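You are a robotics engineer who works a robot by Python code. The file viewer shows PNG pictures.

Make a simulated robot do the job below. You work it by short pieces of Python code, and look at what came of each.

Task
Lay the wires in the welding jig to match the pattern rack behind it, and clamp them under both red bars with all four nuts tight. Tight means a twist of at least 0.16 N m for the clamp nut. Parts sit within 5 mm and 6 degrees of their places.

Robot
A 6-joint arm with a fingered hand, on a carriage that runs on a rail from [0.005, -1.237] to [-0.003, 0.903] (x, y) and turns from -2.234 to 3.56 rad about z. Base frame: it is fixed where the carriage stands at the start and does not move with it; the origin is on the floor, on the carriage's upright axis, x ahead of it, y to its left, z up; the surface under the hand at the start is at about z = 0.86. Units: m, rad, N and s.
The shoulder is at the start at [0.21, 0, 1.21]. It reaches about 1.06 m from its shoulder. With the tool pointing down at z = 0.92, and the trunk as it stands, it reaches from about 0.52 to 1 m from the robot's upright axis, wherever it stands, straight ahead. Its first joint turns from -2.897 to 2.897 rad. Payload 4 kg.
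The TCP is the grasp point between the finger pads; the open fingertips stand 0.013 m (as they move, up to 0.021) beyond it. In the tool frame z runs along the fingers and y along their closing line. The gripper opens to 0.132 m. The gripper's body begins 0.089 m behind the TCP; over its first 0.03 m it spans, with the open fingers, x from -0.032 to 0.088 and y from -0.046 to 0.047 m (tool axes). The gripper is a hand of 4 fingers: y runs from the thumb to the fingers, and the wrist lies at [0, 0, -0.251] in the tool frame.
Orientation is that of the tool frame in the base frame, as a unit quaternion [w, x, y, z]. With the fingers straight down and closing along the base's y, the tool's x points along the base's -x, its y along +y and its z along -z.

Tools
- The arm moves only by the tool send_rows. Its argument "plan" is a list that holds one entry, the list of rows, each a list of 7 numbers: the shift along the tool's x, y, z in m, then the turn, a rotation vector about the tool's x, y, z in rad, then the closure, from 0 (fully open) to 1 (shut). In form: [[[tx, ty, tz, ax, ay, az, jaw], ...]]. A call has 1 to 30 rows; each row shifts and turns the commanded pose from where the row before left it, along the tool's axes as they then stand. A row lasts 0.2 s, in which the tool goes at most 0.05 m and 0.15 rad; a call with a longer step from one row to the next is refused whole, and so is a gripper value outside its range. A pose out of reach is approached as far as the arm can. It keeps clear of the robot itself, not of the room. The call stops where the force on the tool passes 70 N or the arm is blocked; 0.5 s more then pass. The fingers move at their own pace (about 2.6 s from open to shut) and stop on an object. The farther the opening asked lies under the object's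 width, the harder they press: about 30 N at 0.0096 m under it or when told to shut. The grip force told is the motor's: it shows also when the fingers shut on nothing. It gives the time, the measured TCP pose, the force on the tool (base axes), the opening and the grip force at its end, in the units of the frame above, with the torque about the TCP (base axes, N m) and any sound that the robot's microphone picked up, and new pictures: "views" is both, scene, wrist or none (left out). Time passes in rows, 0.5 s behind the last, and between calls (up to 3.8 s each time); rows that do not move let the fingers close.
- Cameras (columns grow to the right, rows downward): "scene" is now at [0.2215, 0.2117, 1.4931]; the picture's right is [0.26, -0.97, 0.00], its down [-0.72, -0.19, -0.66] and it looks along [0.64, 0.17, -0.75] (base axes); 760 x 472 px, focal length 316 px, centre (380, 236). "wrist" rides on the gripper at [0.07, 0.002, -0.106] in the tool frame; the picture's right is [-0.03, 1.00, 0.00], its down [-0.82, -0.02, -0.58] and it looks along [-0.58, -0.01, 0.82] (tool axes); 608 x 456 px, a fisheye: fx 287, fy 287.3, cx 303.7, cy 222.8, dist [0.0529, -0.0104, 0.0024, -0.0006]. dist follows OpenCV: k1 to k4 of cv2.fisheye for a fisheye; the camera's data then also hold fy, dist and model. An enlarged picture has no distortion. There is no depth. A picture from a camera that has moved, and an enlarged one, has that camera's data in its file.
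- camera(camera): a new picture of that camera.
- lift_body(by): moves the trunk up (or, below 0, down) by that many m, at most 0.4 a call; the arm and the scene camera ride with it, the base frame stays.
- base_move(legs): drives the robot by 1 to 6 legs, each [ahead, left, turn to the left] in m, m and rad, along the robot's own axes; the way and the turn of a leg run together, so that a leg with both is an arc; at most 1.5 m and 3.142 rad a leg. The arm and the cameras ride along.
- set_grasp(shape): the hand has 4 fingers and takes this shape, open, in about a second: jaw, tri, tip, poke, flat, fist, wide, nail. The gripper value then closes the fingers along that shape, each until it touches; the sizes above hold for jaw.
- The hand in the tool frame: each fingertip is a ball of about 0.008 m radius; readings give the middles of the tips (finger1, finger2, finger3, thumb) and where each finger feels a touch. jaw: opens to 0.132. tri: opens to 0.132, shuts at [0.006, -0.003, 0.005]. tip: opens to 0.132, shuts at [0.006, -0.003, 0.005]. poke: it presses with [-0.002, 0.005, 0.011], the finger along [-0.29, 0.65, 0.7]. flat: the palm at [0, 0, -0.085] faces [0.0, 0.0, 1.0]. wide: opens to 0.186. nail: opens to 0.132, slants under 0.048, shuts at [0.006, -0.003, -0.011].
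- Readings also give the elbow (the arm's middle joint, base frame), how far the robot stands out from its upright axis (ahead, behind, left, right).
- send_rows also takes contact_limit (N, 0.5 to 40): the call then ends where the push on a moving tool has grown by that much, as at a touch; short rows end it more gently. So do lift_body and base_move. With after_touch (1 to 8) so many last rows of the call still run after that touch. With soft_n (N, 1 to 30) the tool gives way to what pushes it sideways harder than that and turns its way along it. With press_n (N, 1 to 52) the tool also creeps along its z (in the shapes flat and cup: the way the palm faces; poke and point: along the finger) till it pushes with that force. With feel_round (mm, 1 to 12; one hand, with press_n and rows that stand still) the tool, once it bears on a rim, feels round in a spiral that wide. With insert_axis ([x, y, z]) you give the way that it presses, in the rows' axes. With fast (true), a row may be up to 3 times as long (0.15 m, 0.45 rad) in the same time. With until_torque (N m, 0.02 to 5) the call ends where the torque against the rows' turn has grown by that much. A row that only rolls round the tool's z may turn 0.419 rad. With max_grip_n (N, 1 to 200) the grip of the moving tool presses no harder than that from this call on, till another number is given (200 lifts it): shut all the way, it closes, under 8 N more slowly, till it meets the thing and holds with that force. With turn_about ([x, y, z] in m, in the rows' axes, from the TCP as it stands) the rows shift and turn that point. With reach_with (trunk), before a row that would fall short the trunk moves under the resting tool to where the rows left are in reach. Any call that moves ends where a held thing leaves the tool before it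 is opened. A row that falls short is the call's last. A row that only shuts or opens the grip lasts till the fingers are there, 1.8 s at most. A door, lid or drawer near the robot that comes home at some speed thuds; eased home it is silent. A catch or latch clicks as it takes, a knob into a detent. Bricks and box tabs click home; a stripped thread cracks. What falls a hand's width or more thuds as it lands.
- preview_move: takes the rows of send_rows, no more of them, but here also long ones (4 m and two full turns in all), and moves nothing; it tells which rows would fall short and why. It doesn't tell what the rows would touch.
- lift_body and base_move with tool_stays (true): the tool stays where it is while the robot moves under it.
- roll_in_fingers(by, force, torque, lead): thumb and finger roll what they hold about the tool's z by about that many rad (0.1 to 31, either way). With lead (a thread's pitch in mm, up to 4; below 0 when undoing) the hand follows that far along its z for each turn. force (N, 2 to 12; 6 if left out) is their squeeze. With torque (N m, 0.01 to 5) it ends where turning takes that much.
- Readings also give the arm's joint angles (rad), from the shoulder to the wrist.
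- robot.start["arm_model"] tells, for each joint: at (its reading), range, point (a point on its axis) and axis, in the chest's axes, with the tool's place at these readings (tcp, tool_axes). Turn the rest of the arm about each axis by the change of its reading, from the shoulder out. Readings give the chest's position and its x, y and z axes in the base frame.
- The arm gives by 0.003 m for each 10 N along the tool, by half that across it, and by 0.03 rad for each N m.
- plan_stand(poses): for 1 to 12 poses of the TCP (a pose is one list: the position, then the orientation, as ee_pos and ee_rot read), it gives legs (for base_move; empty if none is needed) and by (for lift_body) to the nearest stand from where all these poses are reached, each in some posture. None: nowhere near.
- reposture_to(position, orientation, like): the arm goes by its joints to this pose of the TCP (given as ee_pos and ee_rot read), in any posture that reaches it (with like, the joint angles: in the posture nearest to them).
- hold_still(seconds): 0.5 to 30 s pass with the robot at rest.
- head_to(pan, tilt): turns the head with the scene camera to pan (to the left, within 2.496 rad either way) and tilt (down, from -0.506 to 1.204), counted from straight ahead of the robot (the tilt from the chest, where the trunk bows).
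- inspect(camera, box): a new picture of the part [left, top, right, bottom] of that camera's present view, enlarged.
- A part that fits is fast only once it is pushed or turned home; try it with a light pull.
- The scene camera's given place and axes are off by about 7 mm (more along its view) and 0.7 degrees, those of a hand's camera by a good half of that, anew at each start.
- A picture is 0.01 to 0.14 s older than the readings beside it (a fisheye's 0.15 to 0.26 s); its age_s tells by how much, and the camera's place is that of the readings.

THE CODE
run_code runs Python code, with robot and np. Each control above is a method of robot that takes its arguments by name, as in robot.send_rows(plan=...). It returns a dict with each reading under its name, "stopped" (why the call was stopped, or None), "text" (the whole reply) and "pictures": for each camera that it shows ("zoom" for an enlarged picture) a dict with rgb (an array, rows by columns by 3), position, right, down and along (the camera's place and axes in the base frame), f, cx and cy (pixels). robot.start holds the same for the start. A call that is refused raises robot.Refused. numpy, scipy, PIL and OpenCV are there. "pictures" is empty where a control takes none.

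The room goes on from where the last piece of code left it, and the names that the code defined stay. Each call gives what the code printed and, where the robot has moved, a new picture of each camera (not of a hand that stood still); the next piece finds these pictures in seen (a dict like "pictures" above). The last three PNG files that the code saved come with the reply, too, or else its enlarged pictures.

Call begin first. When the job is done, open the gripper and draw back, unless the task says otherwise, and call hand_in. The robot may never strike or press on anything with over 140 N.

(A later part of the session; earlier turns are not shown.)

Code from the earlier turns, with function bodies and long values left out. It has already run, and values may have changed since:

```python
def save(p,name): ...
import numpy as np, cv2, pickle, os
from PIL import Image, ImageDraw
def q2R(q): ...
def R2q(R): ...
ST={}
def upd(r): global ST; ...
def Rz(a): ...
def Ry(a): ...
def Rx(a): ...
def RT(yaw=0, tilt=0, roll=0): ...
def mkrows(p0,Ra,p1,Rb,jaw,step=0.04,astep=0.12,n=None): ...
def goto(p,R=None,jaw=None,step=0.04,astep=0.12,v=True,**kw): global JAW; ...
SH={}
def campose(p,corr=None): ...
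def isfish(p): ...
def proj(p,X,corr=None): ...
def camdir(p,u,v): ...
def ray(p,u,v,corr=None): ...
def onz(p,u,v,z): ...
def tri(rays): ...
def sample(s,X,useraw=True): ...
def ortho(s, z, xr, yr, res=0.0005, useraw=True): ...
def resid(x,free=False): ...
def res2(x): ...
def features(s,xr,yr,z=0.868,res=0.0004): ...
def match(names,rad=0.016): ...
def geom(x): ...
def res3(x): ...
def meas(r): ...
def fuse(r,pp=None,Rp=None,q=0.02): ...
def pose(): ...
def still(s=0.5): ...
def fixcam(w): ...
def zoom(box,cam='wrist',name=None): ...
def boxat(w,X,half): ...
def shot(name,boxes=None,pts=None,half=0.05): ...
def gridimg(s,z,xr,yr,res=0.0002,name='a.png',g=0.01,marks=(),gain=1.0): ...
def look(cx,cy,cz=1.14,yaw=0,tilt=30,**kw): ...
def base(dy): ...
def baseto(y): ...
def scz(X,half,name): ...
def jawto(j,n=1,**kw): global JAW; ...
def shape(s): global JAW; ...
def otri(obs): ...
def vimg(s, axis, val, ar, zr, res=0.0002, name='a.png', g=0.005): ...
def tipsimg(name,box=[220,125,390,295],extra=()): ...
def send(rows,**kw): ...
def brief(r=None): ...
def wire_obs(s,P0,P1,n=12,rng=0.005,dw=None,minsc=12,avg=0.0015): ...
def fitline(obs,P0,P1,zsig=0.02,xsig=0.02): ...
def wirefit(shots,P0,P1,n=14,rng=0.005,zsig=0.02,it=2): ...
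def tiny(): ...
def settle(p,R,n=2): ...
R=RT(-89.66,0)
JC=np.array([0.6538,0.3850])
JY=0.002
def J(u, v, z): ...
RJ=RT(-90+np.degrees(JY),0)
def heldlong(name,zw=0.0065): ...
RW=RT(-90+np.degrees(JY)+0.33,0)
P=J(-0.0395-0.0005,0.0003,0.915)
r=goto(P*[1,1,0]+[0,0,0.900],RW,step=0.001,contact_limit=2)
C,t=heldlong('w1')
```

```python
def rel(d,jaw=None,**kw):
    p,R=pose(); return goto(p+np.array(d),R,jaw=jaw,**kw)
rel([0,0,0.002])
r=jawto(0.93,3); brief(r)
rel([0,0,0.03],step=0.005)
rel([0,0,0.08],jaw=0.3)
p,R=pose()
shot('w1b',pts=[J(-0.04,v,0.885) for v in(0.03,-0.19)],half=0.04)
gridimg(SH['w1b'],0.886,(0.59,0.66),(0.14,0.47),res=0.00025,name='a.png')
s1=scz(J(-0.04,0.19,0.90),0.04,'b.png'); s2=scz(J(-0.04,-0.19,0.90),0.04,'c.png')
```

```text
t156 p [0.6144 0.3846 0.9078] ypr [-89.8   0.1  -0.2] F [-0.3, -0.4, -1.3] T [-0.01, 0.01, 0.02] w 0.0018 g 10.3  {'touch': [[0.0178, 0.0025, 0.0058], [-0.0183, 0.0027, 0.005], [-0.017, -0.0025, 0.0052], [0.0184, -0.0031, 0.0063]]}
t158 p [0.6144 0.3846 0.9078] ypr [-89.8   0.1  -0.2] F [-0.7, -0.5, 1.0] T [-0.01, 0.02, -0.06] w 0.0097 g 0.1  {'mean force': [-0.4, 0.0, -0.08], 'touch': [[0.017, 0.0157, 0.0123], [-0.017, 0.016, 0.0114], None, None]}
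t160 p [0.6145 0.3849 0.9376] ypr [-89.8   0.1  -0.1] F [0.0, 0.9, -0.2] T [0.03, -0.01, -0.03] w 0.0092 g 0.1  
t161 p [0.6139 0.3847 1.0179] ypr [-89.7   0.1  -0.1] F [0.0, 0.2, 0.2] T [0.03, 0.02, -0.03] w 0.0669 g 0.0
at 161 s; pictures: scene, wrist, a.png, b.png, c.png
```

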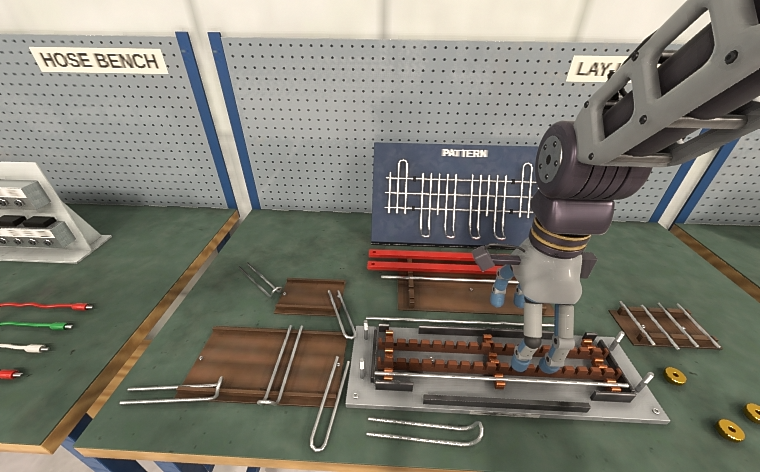

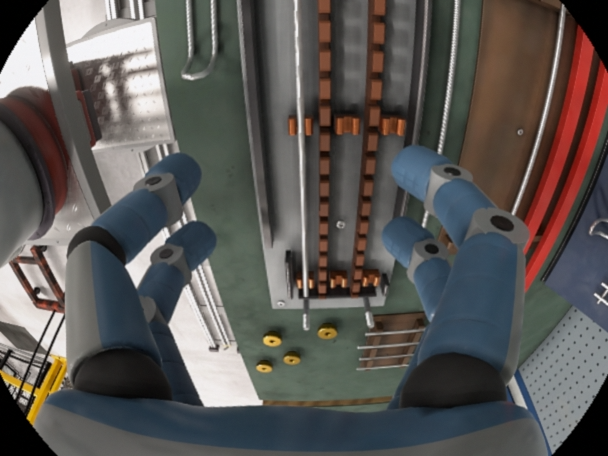

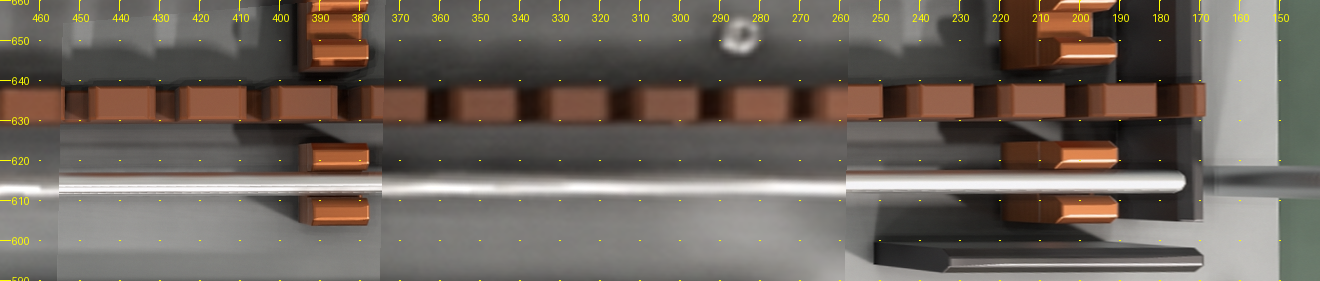

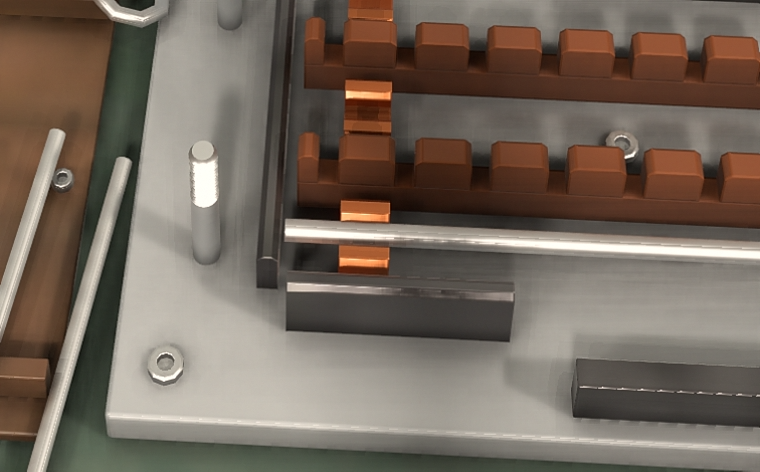

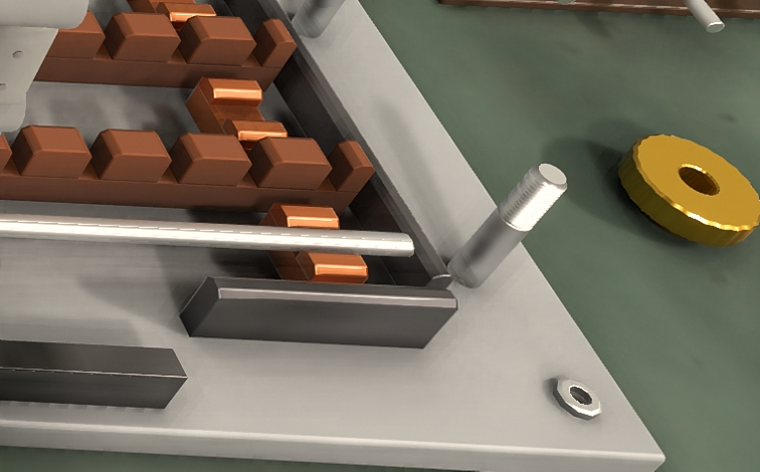

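```python
R=Ry(np.radians(-10))@RT(-89.66,0); W=np.array([0.8637,0.3861,0.878]); P=W-R@np.array([0,0,0.007])
goto(P+[0,0,0.08],R,jaw=0.915); jawto(0.915,3); settle(P+[0,0,0.03],R,1)
r=goto(P,R,step=0.003,contact_limit=4)
tipsimg('a.png',extra=[W+[0,d,0] for d in(-0.03,0,0.03)])
if not r['stopped']:
    r=jawto(1.0,3,max_grip_n=10); brief(r)
    r=goto(P+[0,0,0.02],R,step=0.004)
    r=goto([0.855,0.3861,0.95],RT(-89.66,0),step=0.01,astep=0.05)
    brief(still(1.0))
```

```text
t163 p [0.8628 0.3874 0.967 ] ypr [-89.5  -0.1  10. ] F [1.4, -0.2, 0.2] T [0.0, 0.01, 0.02] w 0.0136 g 5.2  
t167 p [0.8626 0.386  0.8852] ypr [-89.8  -0.1  10. ] F [0.1, -0.7, 0.9] T [0.02, -0.03, -0.02] w 0.0111 g 0.0  
t169 p [0.8626 0.386  0.8852] ypr [-89.8  -0.1  10. ] F [0.0, 0.1, 0.3] T [0.0, 0.01, 0.02] w 0.0028 g 10.0  {'mean force': [-0.06, -0.01, 0.61], 'touch': [[0.0174, 0.0026, 0.0061], [-0.0182, 0.0032, 0.0076], [-0.0181, -0.0033, 0.0056], [0.0182, -0.0031, 0.0065]]}
t170 p [0.8615 0.3871 0.8961] ypr [-90.   -0.2  10.1] F [0.1, 0.1, 0.5] T [-0.04, -0.03, 0.05] w 0.0 g 9.6 STOP:stopped in row 4: the held thing left the tool; the commanded pose is  
t172 p [0.8555 0.3858 0.9492] ypr [-89.5   0.1  -0. ] F [0.7, -0.1, 0.8] T [0.01, 0.0, 0.01] w 0.0 g 9.8  
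t173 p [0.8555 0.3858 0.9492] ypr [-89.5   0.1  -0. ] F [0.0, -0.4, -0.1] T [0.01, 0.0, 0.03] w 0.0 g 9.5  {'mean force': [-0.02, 0.1, 0.11]}
at 173 s; pictures: scene, wrist, a.png
```

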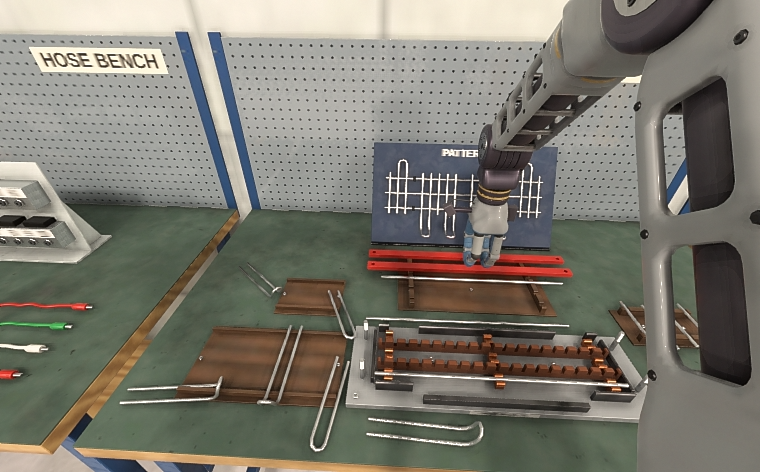

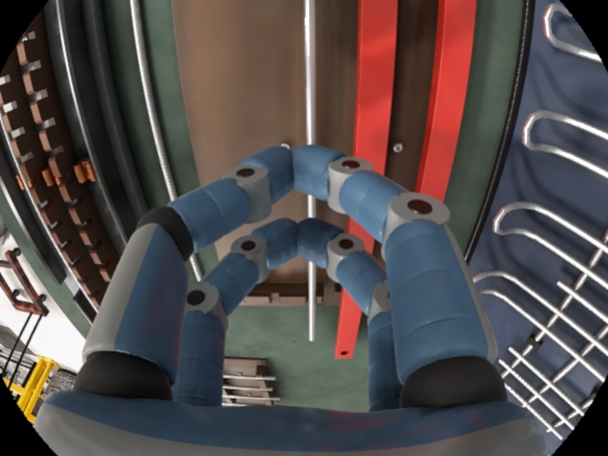

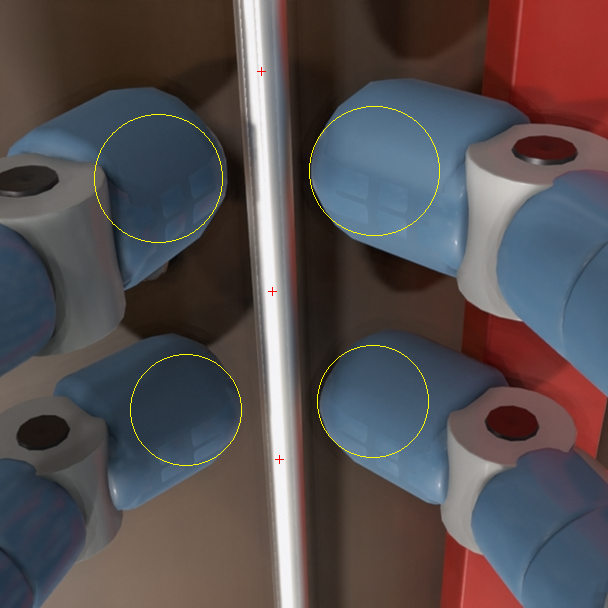

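```python
goto([0.83,0.42,1.03],RT(-90,15),jaw=0.3); still()
shot('r3',pts=[[0.863,y,0.878] for y in(0.20,0.32,0.44,0.56)],half=0.055)
print(wirefit(['r3'],[0.8646,0.19,0.8784],[0.8623,0.58,0.8784],n=25,zsig=0.0003))
I1=gridimg(SH['r3'],0.8784,(0.845,0.885),(0.16,0.27),name='a.png'); I2=gridimg(SH['r3'],0.8784,(0.845,0.885),(0.50,0.61),name='a.png')
Image.fromarray(np.hstack([np.array(I2)[:200],np.array(I1)[:200]])).save('a.png')
```

```text
t174 p [0.8302 0.4195 1.0296] ypr [-89.9  14.9   0.1] F [-0.7, 0.9, -0.1] T [0.01, -0.02, 0.01] w 0.089 g 0.0  
(array([0.864 , 0.19  , 0.8784]), array([0.8628, 0.58  , 0.8784]), 0.1, 23)
at 174 s; pictures: scene, wrist, a.png
```

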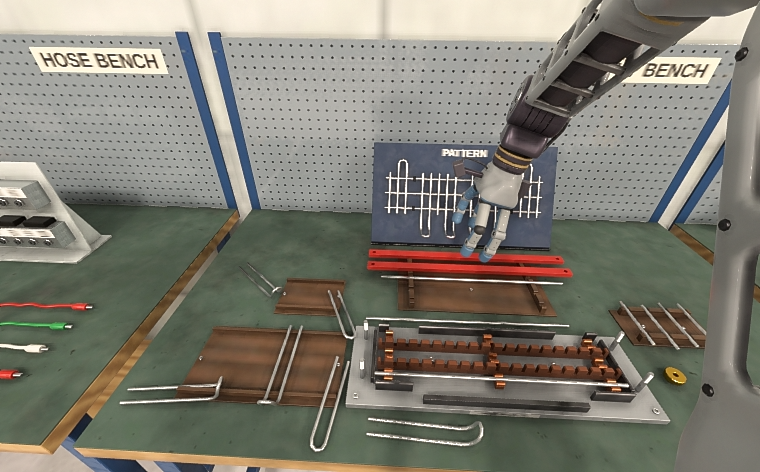

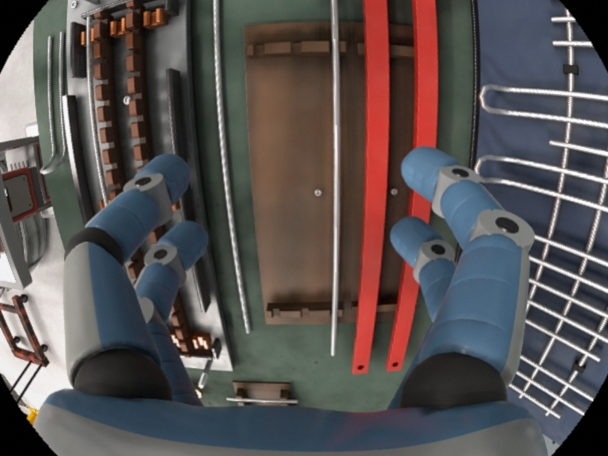

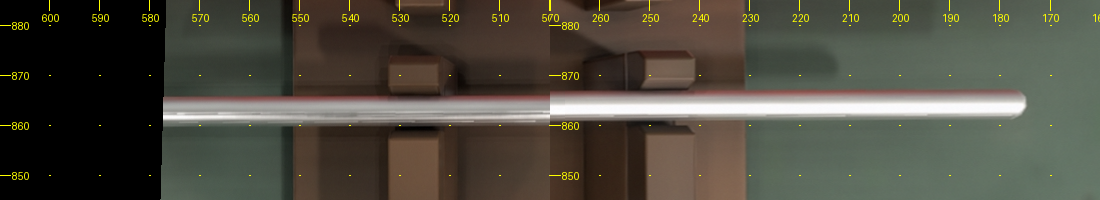

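```python
R=Ry(np.radians(-9))@RT(-89.75,0); W=np.array([0.8635,0.3861,0.878]); P=W-R@np.array([0,0,0.0045])
goto(P+[0,0,0.08],R,jaw=0.915); jawto(0.915,3); settle(P+[0,0,0.03],R,1)
r=goto(P,R,step=0.003,contact_limit=4)
if not r['stopped']:
    r=jawto(1.0,3,max_grip_n=10); brief(r)
    r=goto(P+[0,0,0.012],R,step=0.002)
    if not r['stopped']: r=goto([0.855,0.3861,0.95],RT(-89.66,0),step=0.01,astep=0.05)
    brief(still(1.0))
```

```text
t175 p [0.8627 0.3859 0.9623] ypr [-89.8  -0.    9. ] F [0.0, 1.5, -0.8] T [0.03, -0.02, 0.02] w 0.0525 g 0.0  
t180 p [0.863  0.3861 0.8825] ypr [-89.8  -0.    9. ] F [-1.6, 0.4, 2.8] T [0.02, -0.07, 0.01] w 0.0113 g 0.0  {'touch': [[0.0171, 0.028, 0.0026], [-0.0181, 0.0291, 0.0027], None, None]}
t182 p [0.863  0.3861 0.8825] ypr [-89.8  -0.    9. ] F [0.1, -0.5, 0.1] T [-0.01, 0.01, 0.0] w 0.0 g 10.4  {'mean force': [-0.26, -0.04, 0.34]}
t183 p [0.8629 0.3862 0.8944] ypr [-89.8  -0.    9. ] F [0.5, -0.3, -0.2] T [-0.02, 0.01, 0.02] w 0.0 g 10.5  
t185 p [0.855  0.3862 0.9499] ypr [-89.7  -0.1  -0. ] F [-0.1, 0.1, -1.2] T [0.0, 0.01, 0.01] w 0.0 g 9.3  
t186 p [0.855  0.3862 0.9499] ypr [-89.7  -0.1  -0. ] F [0.4, 0.0, -1.4] T [-0.02, 0.0, 0.01] w 0.0 g 10.4  {'mean force': [0.17, 0.33, -0.88]}
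at 186 s; pictures: scene, wrist
```

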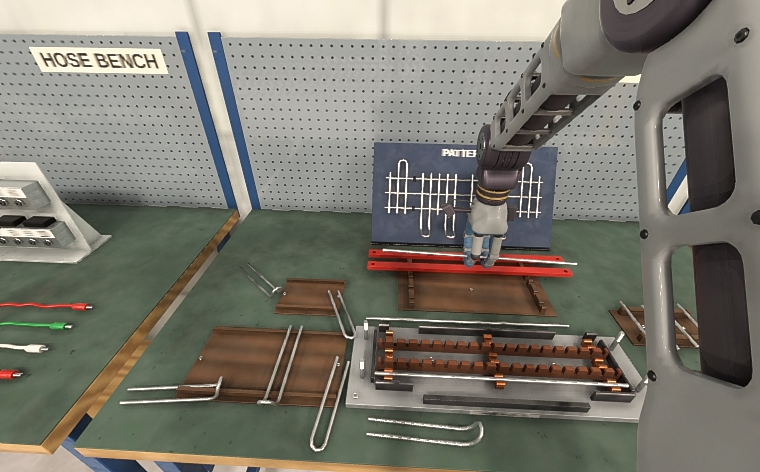

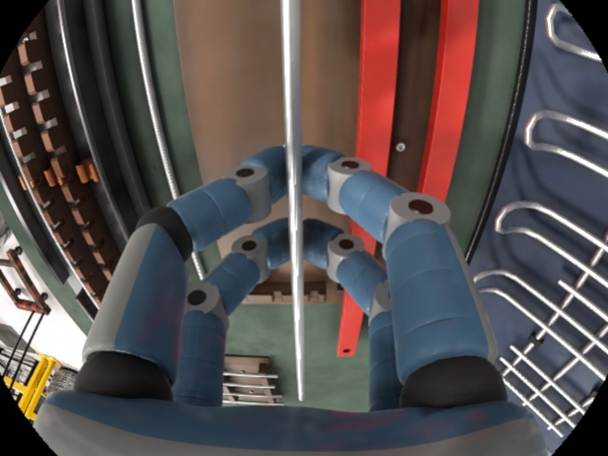

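```python
goto(J(-0.0395,0,0.95),RJ,step=0.008)
goto(J(-0.0395,0,0.925),RJ,step=0.003,contact_limit=4)
C,t=heldlong('w2',zw=-0.003)
s1b=scz(J(-0.04,0.19,0.90),0.04,None); s2b=scz(J(-0.04,-0.19,0.90),0.04,None)
Image.fromarray(np.hstack([s1b['rgb'],s2b['rgb']])).save('a.png')
zoom([265,340,345,420],name='b.png')
```

```text
t193 p [0.6135 0.3852 0.9504] ypr [-89.8  -0.1  -0. ] F [-0.8, 0.5, -1.3] T [0.01, -0.04, 0.01] w 0.0 g 10.2  
t195 p [0.6144 0.3849 0.925 ] ypr [-89.9  -0.   -0. ] F [0.5, -0.2, -1.1] T [0.0, 0.0, -0.01] w 0.0 g 9.9  
tool [ 0.075  0.002 -0.003] [-0.2    -0.0045 -0.003 ] 0.26 40
ends in base [0.6194 0.5938 0.9279] [0.6146 0.3849 0.9281] [0.6098 0.1759 0.9282]
at 195 s; pictures: scene, wrist, a.png, b.png
```

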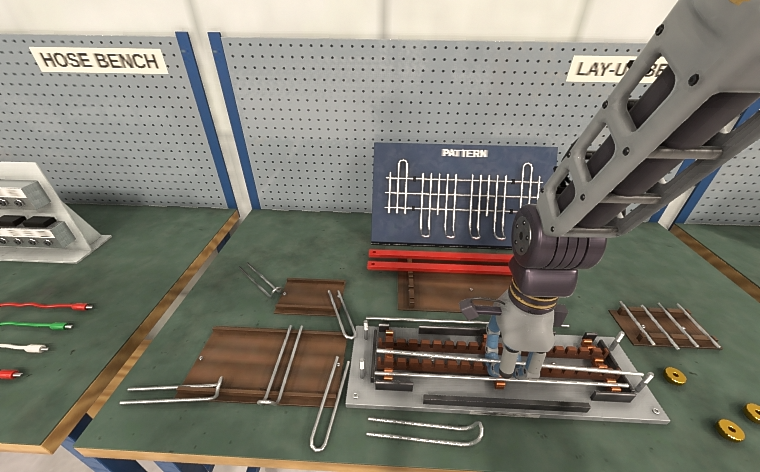

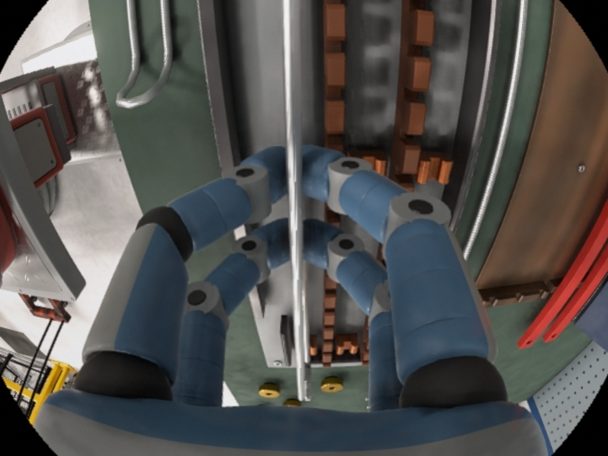

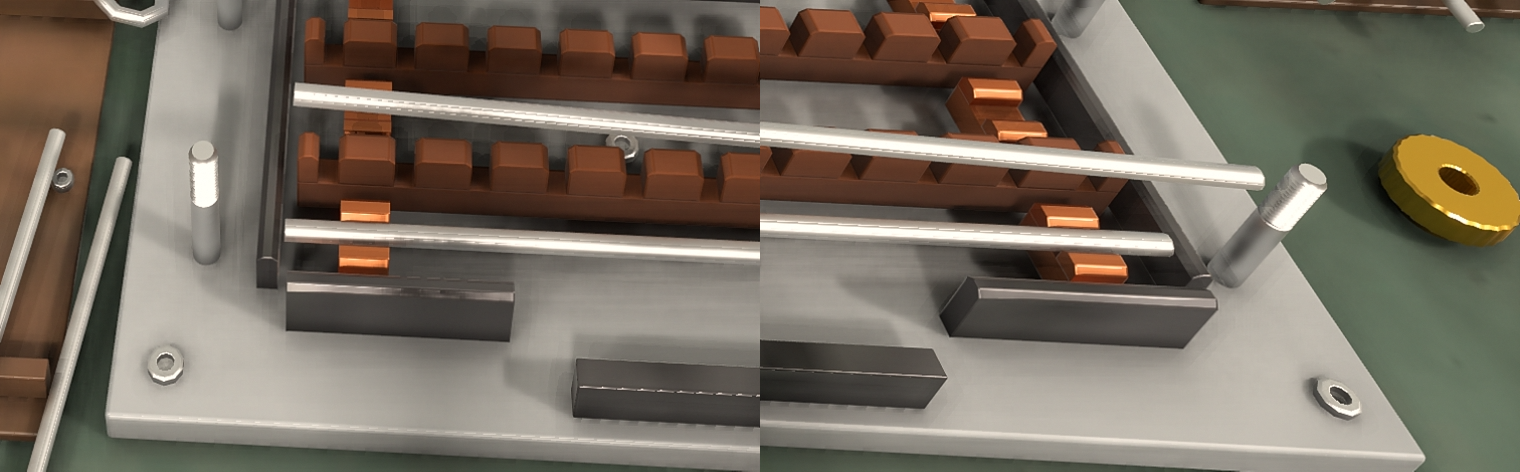

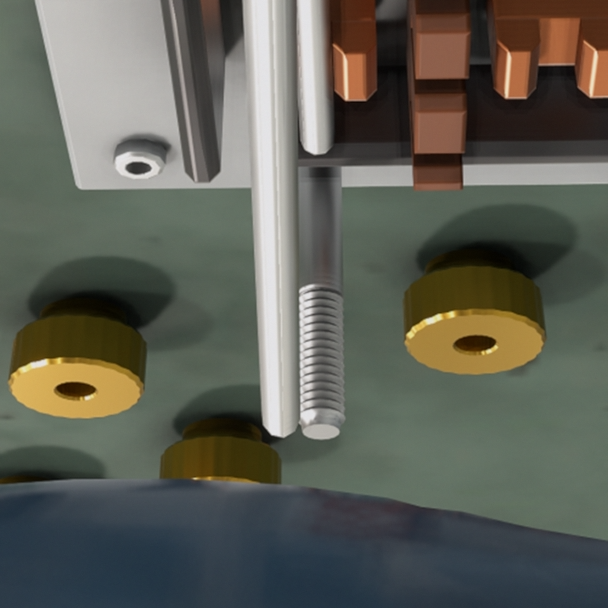

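```python
goto(J(-0.0395,0,0.95),RJ,step=0.005)
R=RT(-89.66+1.2,0)
goto([0.829,0.3861,0.95],R,step=0.008)
goto([0.829,0.3861,0.905],R,step=0.004,contact_limit=4)
C,t=heldlong('w2',zw=-0.003)
r=goto([0.829,0.3861,0.8805],R,step=0.0015,contact_limit=3)
C,t=heldlong('w2',zw=-0.003); tiny()
```

```text
t196 p [0.6142 0.385  0.95  ] ypr [-89.9  -0.   -0. ] F [-0.7, -1.2, -0.4] T [0.0, -0.03, -0.02] w 0.0 g 10.1  
t202 p [0.8294 0.3857 0.9501] ypr [-88.5   0.1   0.1] F [-0.6, -0.8, -1.8] T [0.0, -0.01, 0.03] w 0.0 g 10.3  
t205 p [0.8291 0.386  0.9049] ypr [-88.5  -0.1   0.1] F [1.3, 0.3, -1.9] T [0.03, 0.03, -0.02] w 0.0 g 10.3  
tool [ 0.075   0.0019 -0.003 ] [-0.2    -0.0042 -0.003 ] 0.2 40
ends in base [0.8284 0.595  0.9077] [0.8293 0.386  0.9079] [0.8302 0.177  0.9081]
t209 p [0.8292 0.386  0.8803] ypr [-88.5  -0.1   0. ] F [0.6, 0.2, -1.5] T [-0.04, 0.0, 0.01] w 0.0 g 10.4  
tool [ 0.075   0.0018 -0.003 ] [-0.2    -0.0041 -0.003 ] 0.15 40
ends in base [0.8283 0.5951 0.8831] [0.8294 0.3861 0.8833] [0.8304 0.1771 0.8835]
at 209 s; pictures: scene, wrist, t.png
```

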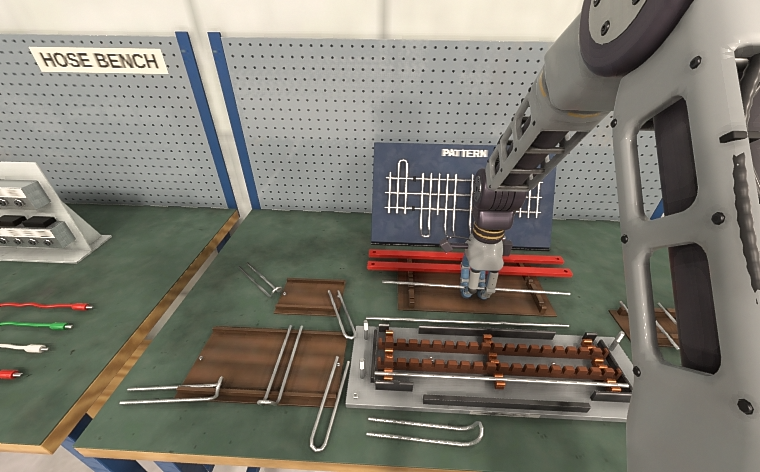

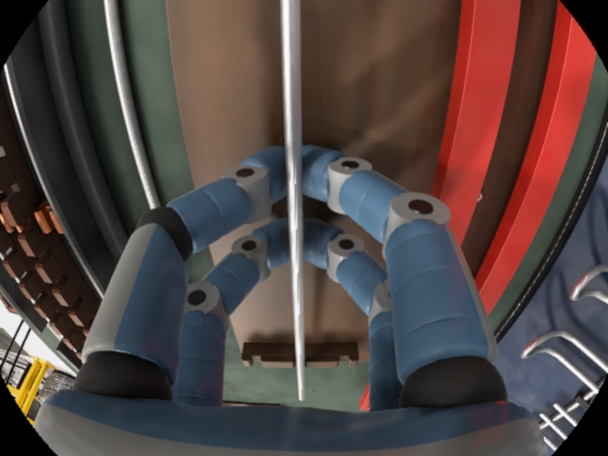

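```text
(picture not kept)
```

```python
r=jawto(0.9,3); brief(r)
R=RT(-89.66,0)
goto([0.8294,0.3861,0.90],R,step=0.004)
goto([0.81,0.42,1.03],RT(-90,15),jaw=0.4); still()
shot('r3',pts=[[0.829,y,0.878] for y in(0.20,0.32,0.44,0.56)],half=0.055)
print(wirefit(['r3'],[0.8305,0.19,0.8784],[0.8283,0.58,0.8784],n=25,zsig=0.0003))
I1=gridimg(SH['r3'],0.8784,(0.81,0.85),(0.16,0.27),name='a.png'); I2=gridimg(SH['r3'],0.8784,(0.81,0.85),(0.50,0.61),name='a.png')
Image.fromarray(np.hstack([np.array(I2)[:200],np.array(I1)[:200]])).save('a.png')
```

```text
t210 p [0.8292 0.386  0.8803] ypr [-88.5  -0.1   0. ] F [0.1, -0.8, -0.3] T [0.0, 0.01, 0.01] w 0.0137 g 0.0  {'mean force': [-0.06, 0.19, -0.3]}
t212 p [0.8294 0.3862 0.9001] ypr [-89.6  -0.   -0. ] F [-0.1, -0.3, 0.2] T [0.01, 0.03, 0.0] w 0.0134 g 0.1  
t213 p [0.8105 0.4198 1.0303] ypr [-90.  15.   0.] F [-1.0, -0.5, 0.3] T [-0.01, 0.01, -0.02] w 0.0748 g 0.0  
(array([0.8298, 0.19  , 0.8784]), array([0.8274, 0.58  , 0.8784]), 0.2, 23)
at 214 s; pictures: scene, wrist, a.png
```

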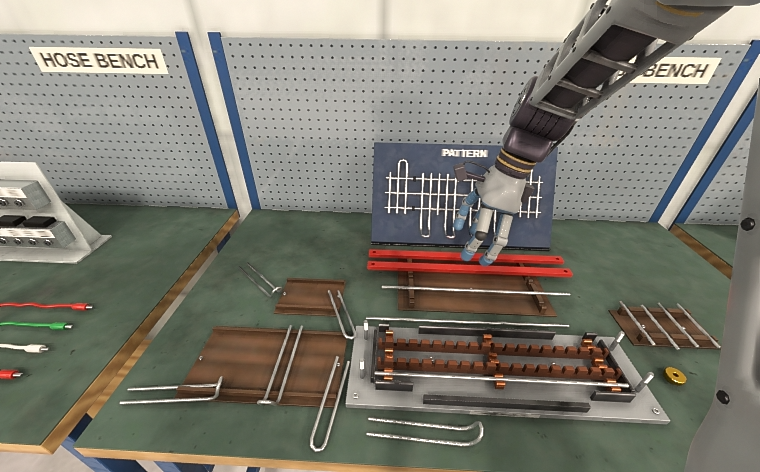

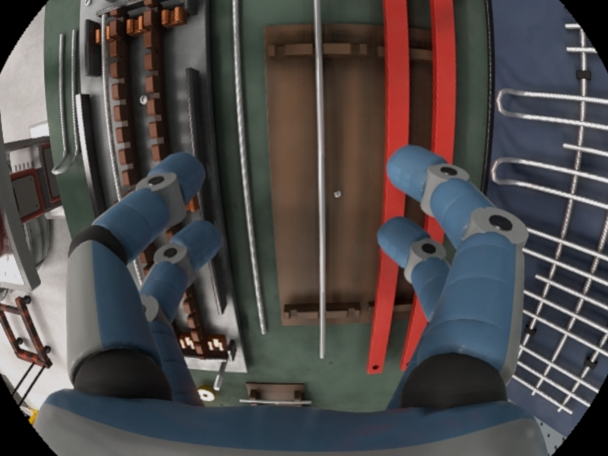

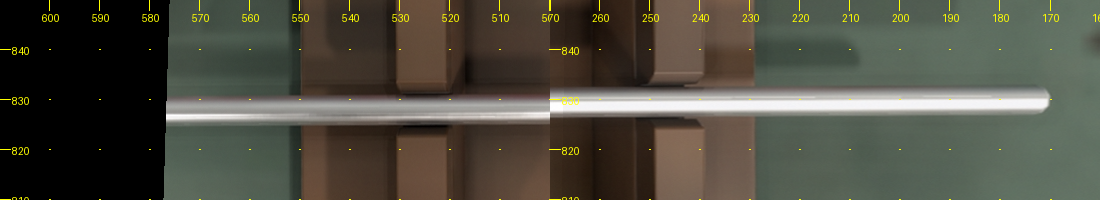

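```python
def tz(r=None):
    r=r or ST; t=r.get('touch')
    return None if t is None else [None if a is None else np.round(np.array(a)*1000,1).tolist() for a in t]
R=RT(-89.66,0); P=np.array([0.8290,0.3838,0.8843])
goto(P+[0,0,0.06],R,jaw=0.9); jawto(0.9,3); settle(P+[0,0,0.02],R,2)
r=goto(P,R,step=0.003,contact_limit=4)
if not r['stopped']:
    r=jawto(1.0,4,max_grip_n=6); brief(r)
    r=goto(P+[0,0,0.008],R,step=0.002)
    for i in range(3): r=still(3); print(r['gripper_width'],r['grasp_force'],tz())
    tipsimg('a.png')
```

```text
t215 p [0.829  0.3838 0.944 ] ypr [-89.7   0.    0. ] F [0.5, 0.7, -1.0] T [0.04, 0.02, -0.06] w 0.0315 g 0.8  
t220 p [0.8287 0.3839 0.8846] ypr [-89.7   0.   -0. ] F [0.2, -0.6, 0.2] T [0.03, 0.01, 0.0] w 0.0135 g 0.1  
t222 p [0.8287 0.3839 0.8846] ypr [-89.7   0.   -0. ] F [0.8, -0.2, -0.6] T [0.02, 0.01, 0.0] w 0.0007 g 6.3  {'mean force': [0.12, -0.03, 0.24], 'touch': [[0.0175, 0.0045, 0.0058], [-0.0184, 0.0043, 0.0059], [-0.0191, -0.003, 0.0057], [0.0182, -0.0019, 0.0063]]}
t223 p [0.8288 0.384  0.8924] ypr [-89.7   0.    0. ] F [-0.9, -0.2, -1.1] T [-0.02, 0.04, 0.0] w 0.0 g 6.1  {'touch': [[0.0182, 0.0044, 0.0066], [-0.0183, 0.0042, 0.0055], [-0.0184, -0.0022, 0.0051], [0.0182, -0.0018, 0.006]]}
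0.0 6.2 [[18.0, 3.5, 5.8], [-18.5, 4.1, 6.3], [-18.2, -1.9, 6.1], [17.7, -1.9, 6.4]]
0.0 5.7 [[17.4, 4.0, 5.7], [-17.7, 4.1, 5.9], [-18.6, -2.3, 5.9], [18.8, -1.4, 6.2]]
0.0 5.8 [[17.9, 3.8, 5.9], [-17.8, 4.1, 5.6], [-17.6, -1.7, 5.9], [17.9, -0.2, 5.9]]
at 232 s; pictures: scene, wrist, a.png
```

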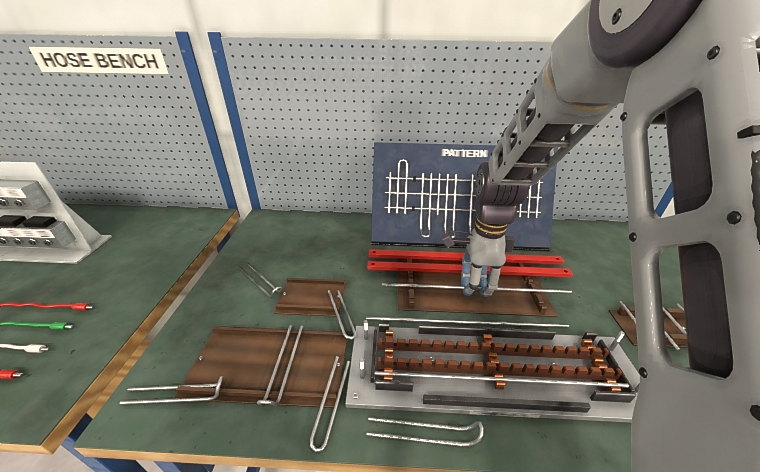

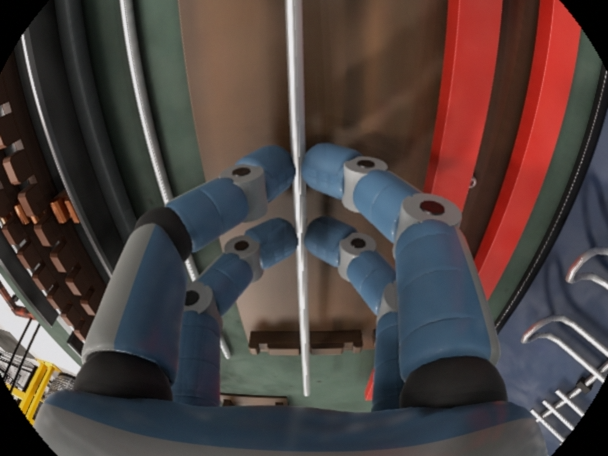

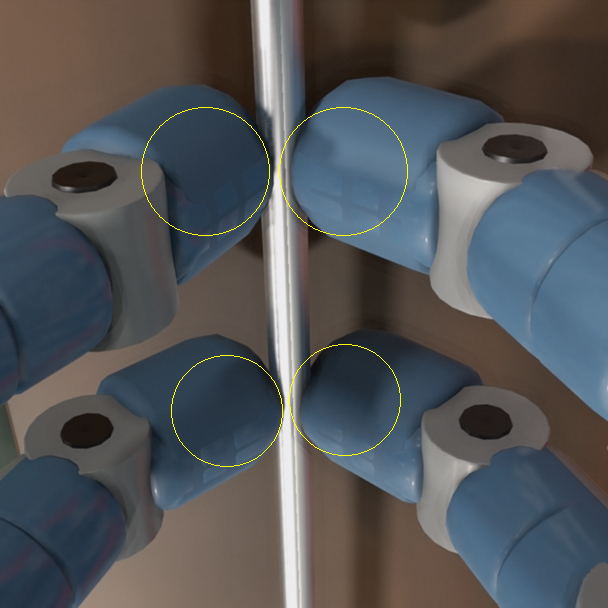

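```python
goto([0.829,0.3838,0.95],R,step=0.008,v=False)
r=goto(J(0,0,0.95),RJ,step=0.012,v=False); print(tz())
goto(J(0,0,0.922),RJ,step=0.004,contact_limit=4,v=False)
def alignlong(u,z,zw=0.0065,dv=0.0):
    C,t=heldlong('w',zw=zw); p,R=pose()
    dyaw=(np.pi/2+JY)-np.arctan2(t[1],t[0]); Rn=Rz(dyaw)@R
    Cn=p+Rz(dyaw)@(C-p); T=J(u,dv,0); pn=p+np.array([T[0]-Cn[0],T[1]-Cn[1],0]); pn[2]=z
    print('dyaw',np.degrees(dyaw)); goto(pn,Rn,step=0.003,contact_limit=3)
def showlong(u):
    C,t=heldlong('w')
    x0=J(u,0,0)[0]
    gridimg(SH['w'],0.886,(x0-0.03,x0+0.03),(0.14,0.47),res=0.00025,name='a.png',marks=[J(u,v,0.886) for v in(0,-0.194)]+[C-t*0.209,C+t*0.07])
    a=scz(J(u,0.19,0.90),0.04,None); b=scz(J(u,-0.19,0.90),0.04,None); Image.fromarray(np.hstack([a['rgb'],b['rgb']])).save('b.png')
alignlong(0,0.9095); showlong(0)
```

```text
[[18.2, 4.5, 6.1], [-17.8, 3.8, 6.5], [-18.2, -2.3, 6.0], [18.3, -1.0, 6.7]]
tool [0.075  0.004  0.0065] [-0.2    -0.0019  0.0065] 0.3 39
ends in base [0.6599 0.594  0.9157] [0.6559 0.385  0.9156] [0.652  0.176  0.9155]
dyaw 1.188603188517888
t240 p [0.6514 0.3852 0.9095] ypr [-88.7   0.   -0. ] F [-0.4, 0.5, -0.9] T [-0.03, -0.01, 0.02] w 0.0 g 5.7  {'touch': [[0.0189, 0.0051, 0.0065], [-0.0179, 0.0036, 0.0057], [-0.0198, -0.0014, 0.0056], [0.0183, -0.0011, 0.0057]]}
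tool [0.075  0.004  0.0065] [-0.2    -0.002   0.0065] 0.25 38
ends in base [0.6534 0.5943 0.9031] [0.6538 0.3853 0.903 ] [0.6542 0.1763 0.9028]
at 241 s; pictures: scene, wrist, a.png, b.png
```

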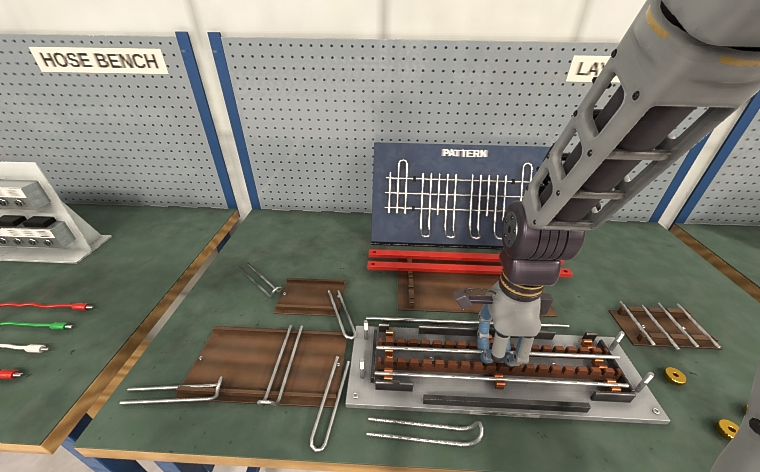

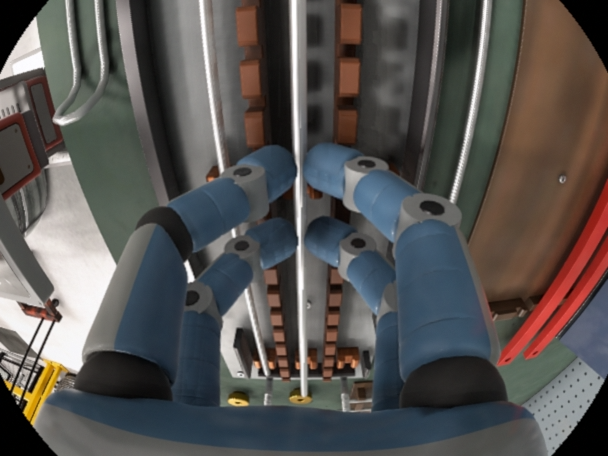

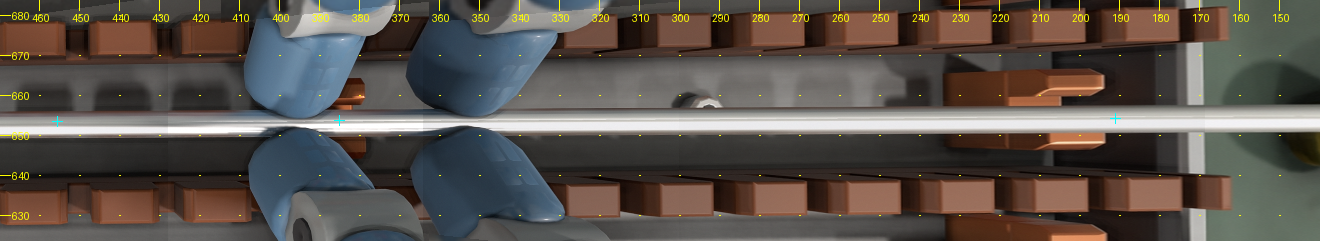

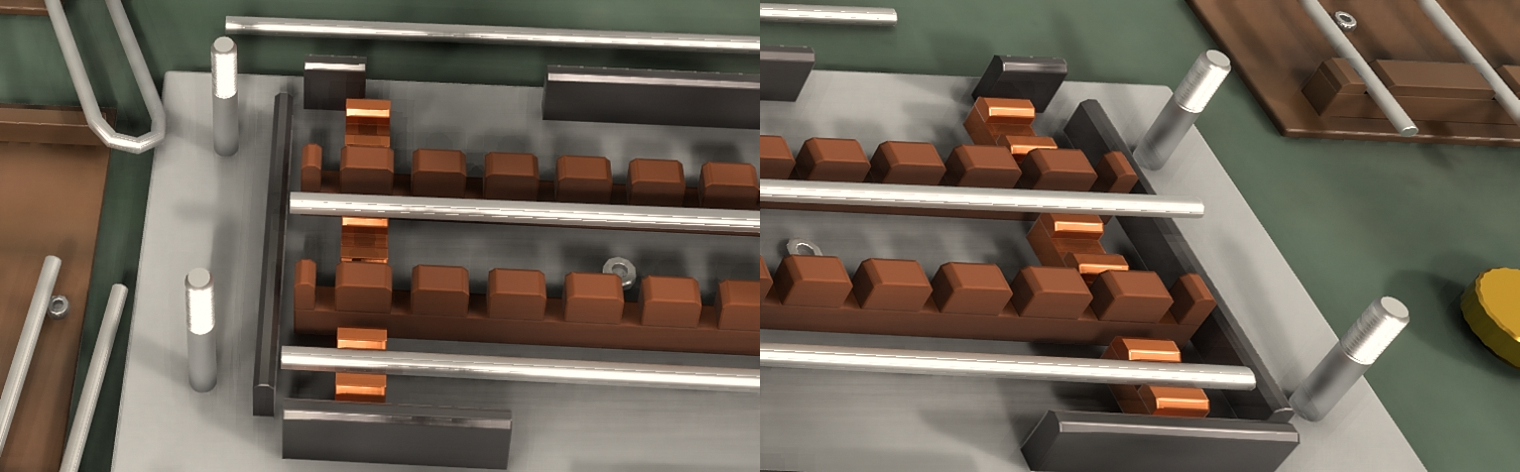

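```python
p,R=pose(); goto(p+[0.0012,0.0008,-0.0005],Rz(np.radians(0.15))@R,contact_limit=3)
r=jawto(0.935,3); brief(r)
rel([0,0,0.03],step=0.005,v=False)
rel([0,0,0.08],jaw=0.3,v=False)
u=0
a=scz(J(u,0.19,0.90),0.04,None); b=scz(J(u,-0.19,0.90),0.04,None); Image.fromarray(np.hstack([a['rgb'],b['rgb']])).save('b.png')
```

```text
t241 p [0.6526 0.386  0.9091] ypr [-88.5   0.   -0. ] F [0.8, 0.6, -1.4] T [0.02, 0.0, 0.01] w 0.0 g 6.2  {'touch': [[0.0189, 0.0048, 0.0069], [-0.0186, 0.0037, 0.0056], [-0.0191, -0.0018, 0.006], [0.0183, -0.0007, 0.0055]]}
t242 p [0.6526 0.386  0.9091] ypr [-88.5   0.   -0. ] F [0.8, 0.0, -0.2] T [-0.01, -0.01, 0.01] w 0.0076 g 0.1  {'mean force': [0.01, 0.06, -0.42], 'touch': [None, None, None, [0.0175, -0.0152, 0.0131]]}
at 246 s; pictures: scene, wrist, b.png
```

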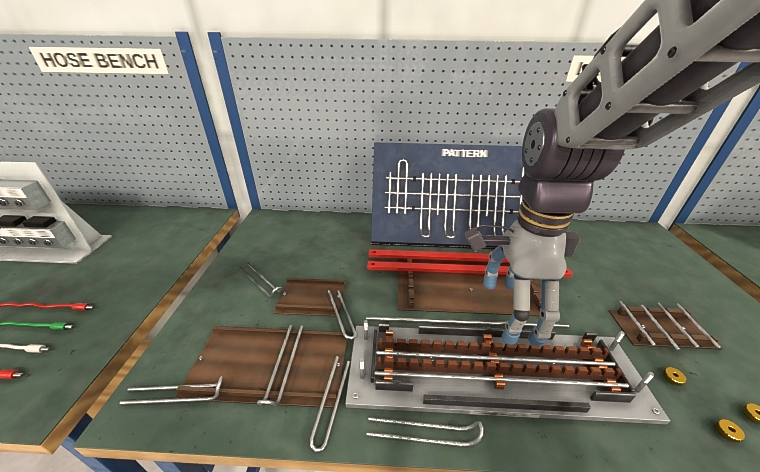

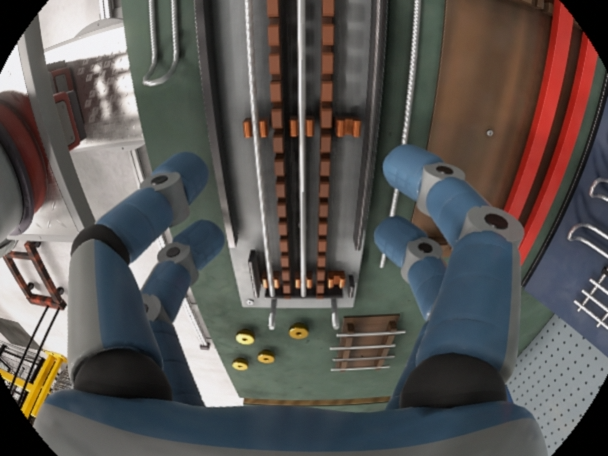

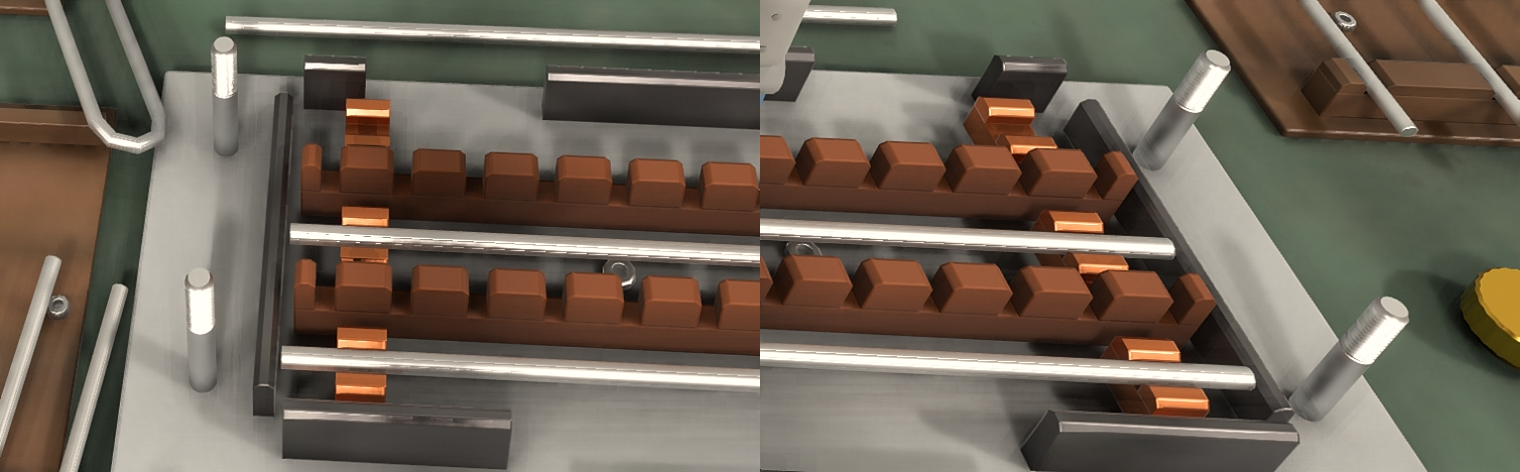

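```python
goto([0.66,0.10,1.03],RT(-90,0),v=False)
goto([0.66,-0.13,1.0],RT(-90,0),v=False)
shape('nail'); r=jawto(0.85,2); print(r['gripper_width'],r['fingertips'])
goto([0.66,-0.13,0.89],RT(-90,0),step=0.02,v=False); settle([0.66,-0.13,0.885],RT(-90,0),1)
r=goto([0.66,-0.13,0.855],RT(-90,0),step=0.001,contact_limit=3); print(tz(),r['fingertips'])
r=send([[0,0,0,0,0,0,0.85]]*5,press_n=3); brief(r); print(tz(),r['fingertips'])
r=send([[0,0,0,0,0,0,0.93]]*5,press_n=3); brief(r); print(tz(),r['fingertips'])
r=send([[0,0,0,0,0,0,1.0]]*5,press_n=3,max_grip_n=5); JAW=1.0; brief(r); print(tz(),r['fingertips'])
tipsimg('a.png')
rel([0,0,0.03],step=0.008); print(tz(),ST['fingertips'])
```

```text
0.0182 [[0.0176, 0.0162, -0.0109], [-0.0182, 0.0189, -0.0106], [-0.0178, -0.0166, -0.0107], [0.0179, -0.0185, -0.0109]]
t264 p [ 0.6598 -0.1306  0.858 ] ypr [-90.1  -0.1  -0. ] F [0.0, 0.5, 1.9] T [0.05, 0.0, -0.01] w 0.0201 g 0.0 STOP:stopped in row 1: the force on the tool changed by as much as was aske {'touch': [None, None, None, [0.0178, -0.0183, -0.003]]}
[None, None, None, [17.8, -18.3, -3.0]] [[0.0183, 0.0176, -0.0106], [-0.0182, 0.0189, -0.0106], [-0.018, -0.0171, -0.011], [0.0179, -0.0185, -0.0109]]
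t265 p [ 0.6599 -0.1306  0.8579] ypr [-90.1  -0.1  -0. ] F [-0.4, 0.4, 3.0] T [0.02, 0.03, -0.01] w 0.0202 g 0.1  {'mean force': [0.41, -0.15, 2.69], 'touch': [[0.0186, 0.0174, -0.0033], [-0.0174, 0.0178, -0.0034], None, [0.0191, -0.018, -0.003]]}
[[18.6, 17.4, -3.3], [-17.4, 17.8, -3.4], None, [19.1, -18.0, -3.0]] [[0.0183, 0.0176, -0.0106], [-0.0182, 0.0189, -0.0106], [-0.018, -0.0171, -0.011], [0.0179, -0.0185, -0.0109]]
t266 p [ 0.6596 -0.1303  0.8562] ypr [-90.   -0.2  -0.1] F [0.5, -0.1, 3.7] T [0.01, -0.01, -0.03] w 0.0083 g 0.0 STOP:stopped in row 5: the held thing left the tool; the commanded pose is  {'mean force': [0.11, -0.12, 1.7], 'touch': [[0.0182, 0.0112, -0.0042], [-0.0173, 0.0105, -0.0036], [-0.0179, -0.0121, -0.0039], [0.0192, -0.0117, -0.004]]}
[[18.2, 11.2, -4.2], [-17.3, 10.5, -3.6], [-17.9, -12.1, -3.9], [19.2, -11.7, -4.0]] [[0.0189, 0.0114, -0.0122], [-0.0181, 0.011, -0.0115], [-0.0179, -0.0123, -0.0109], [0.0189, -0.012, -0.0112]]
t267 p [ 0.6597 -0.1304  0.8566] ypr [-90.   -0.2  -0.1] F [-0.3, 0.7, 3.5] T [-0.05, 0.05, 0.02] w 0.0001 g 4.4  {'mean force': [-0.05, 0.43, 3.43]}
None [[0.018, 0.0066, -0.0118], [-0.0183, 0.006, -0.0115], [-0.018, -0.0058, -0.0106], [0.0183, -0.0063, -0.0108]]
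t269 p [ 0.66   -0.1275  0.8853] ypr [-90.1  -0.1  -0. ] F [0.2, -0.8, 0.5] T [-0.02, 0.01, -0.01] w 0.0001 g 4.7  
None [[0.018, 0.0066, -0.0118], [-0.0183, 0.006, -0.0115], [-0.018, -0.0058, -0.0106], [0.0183, -0.0063, -0.0108]]
at 269 s; pictures: scene, wrist, a.png
```

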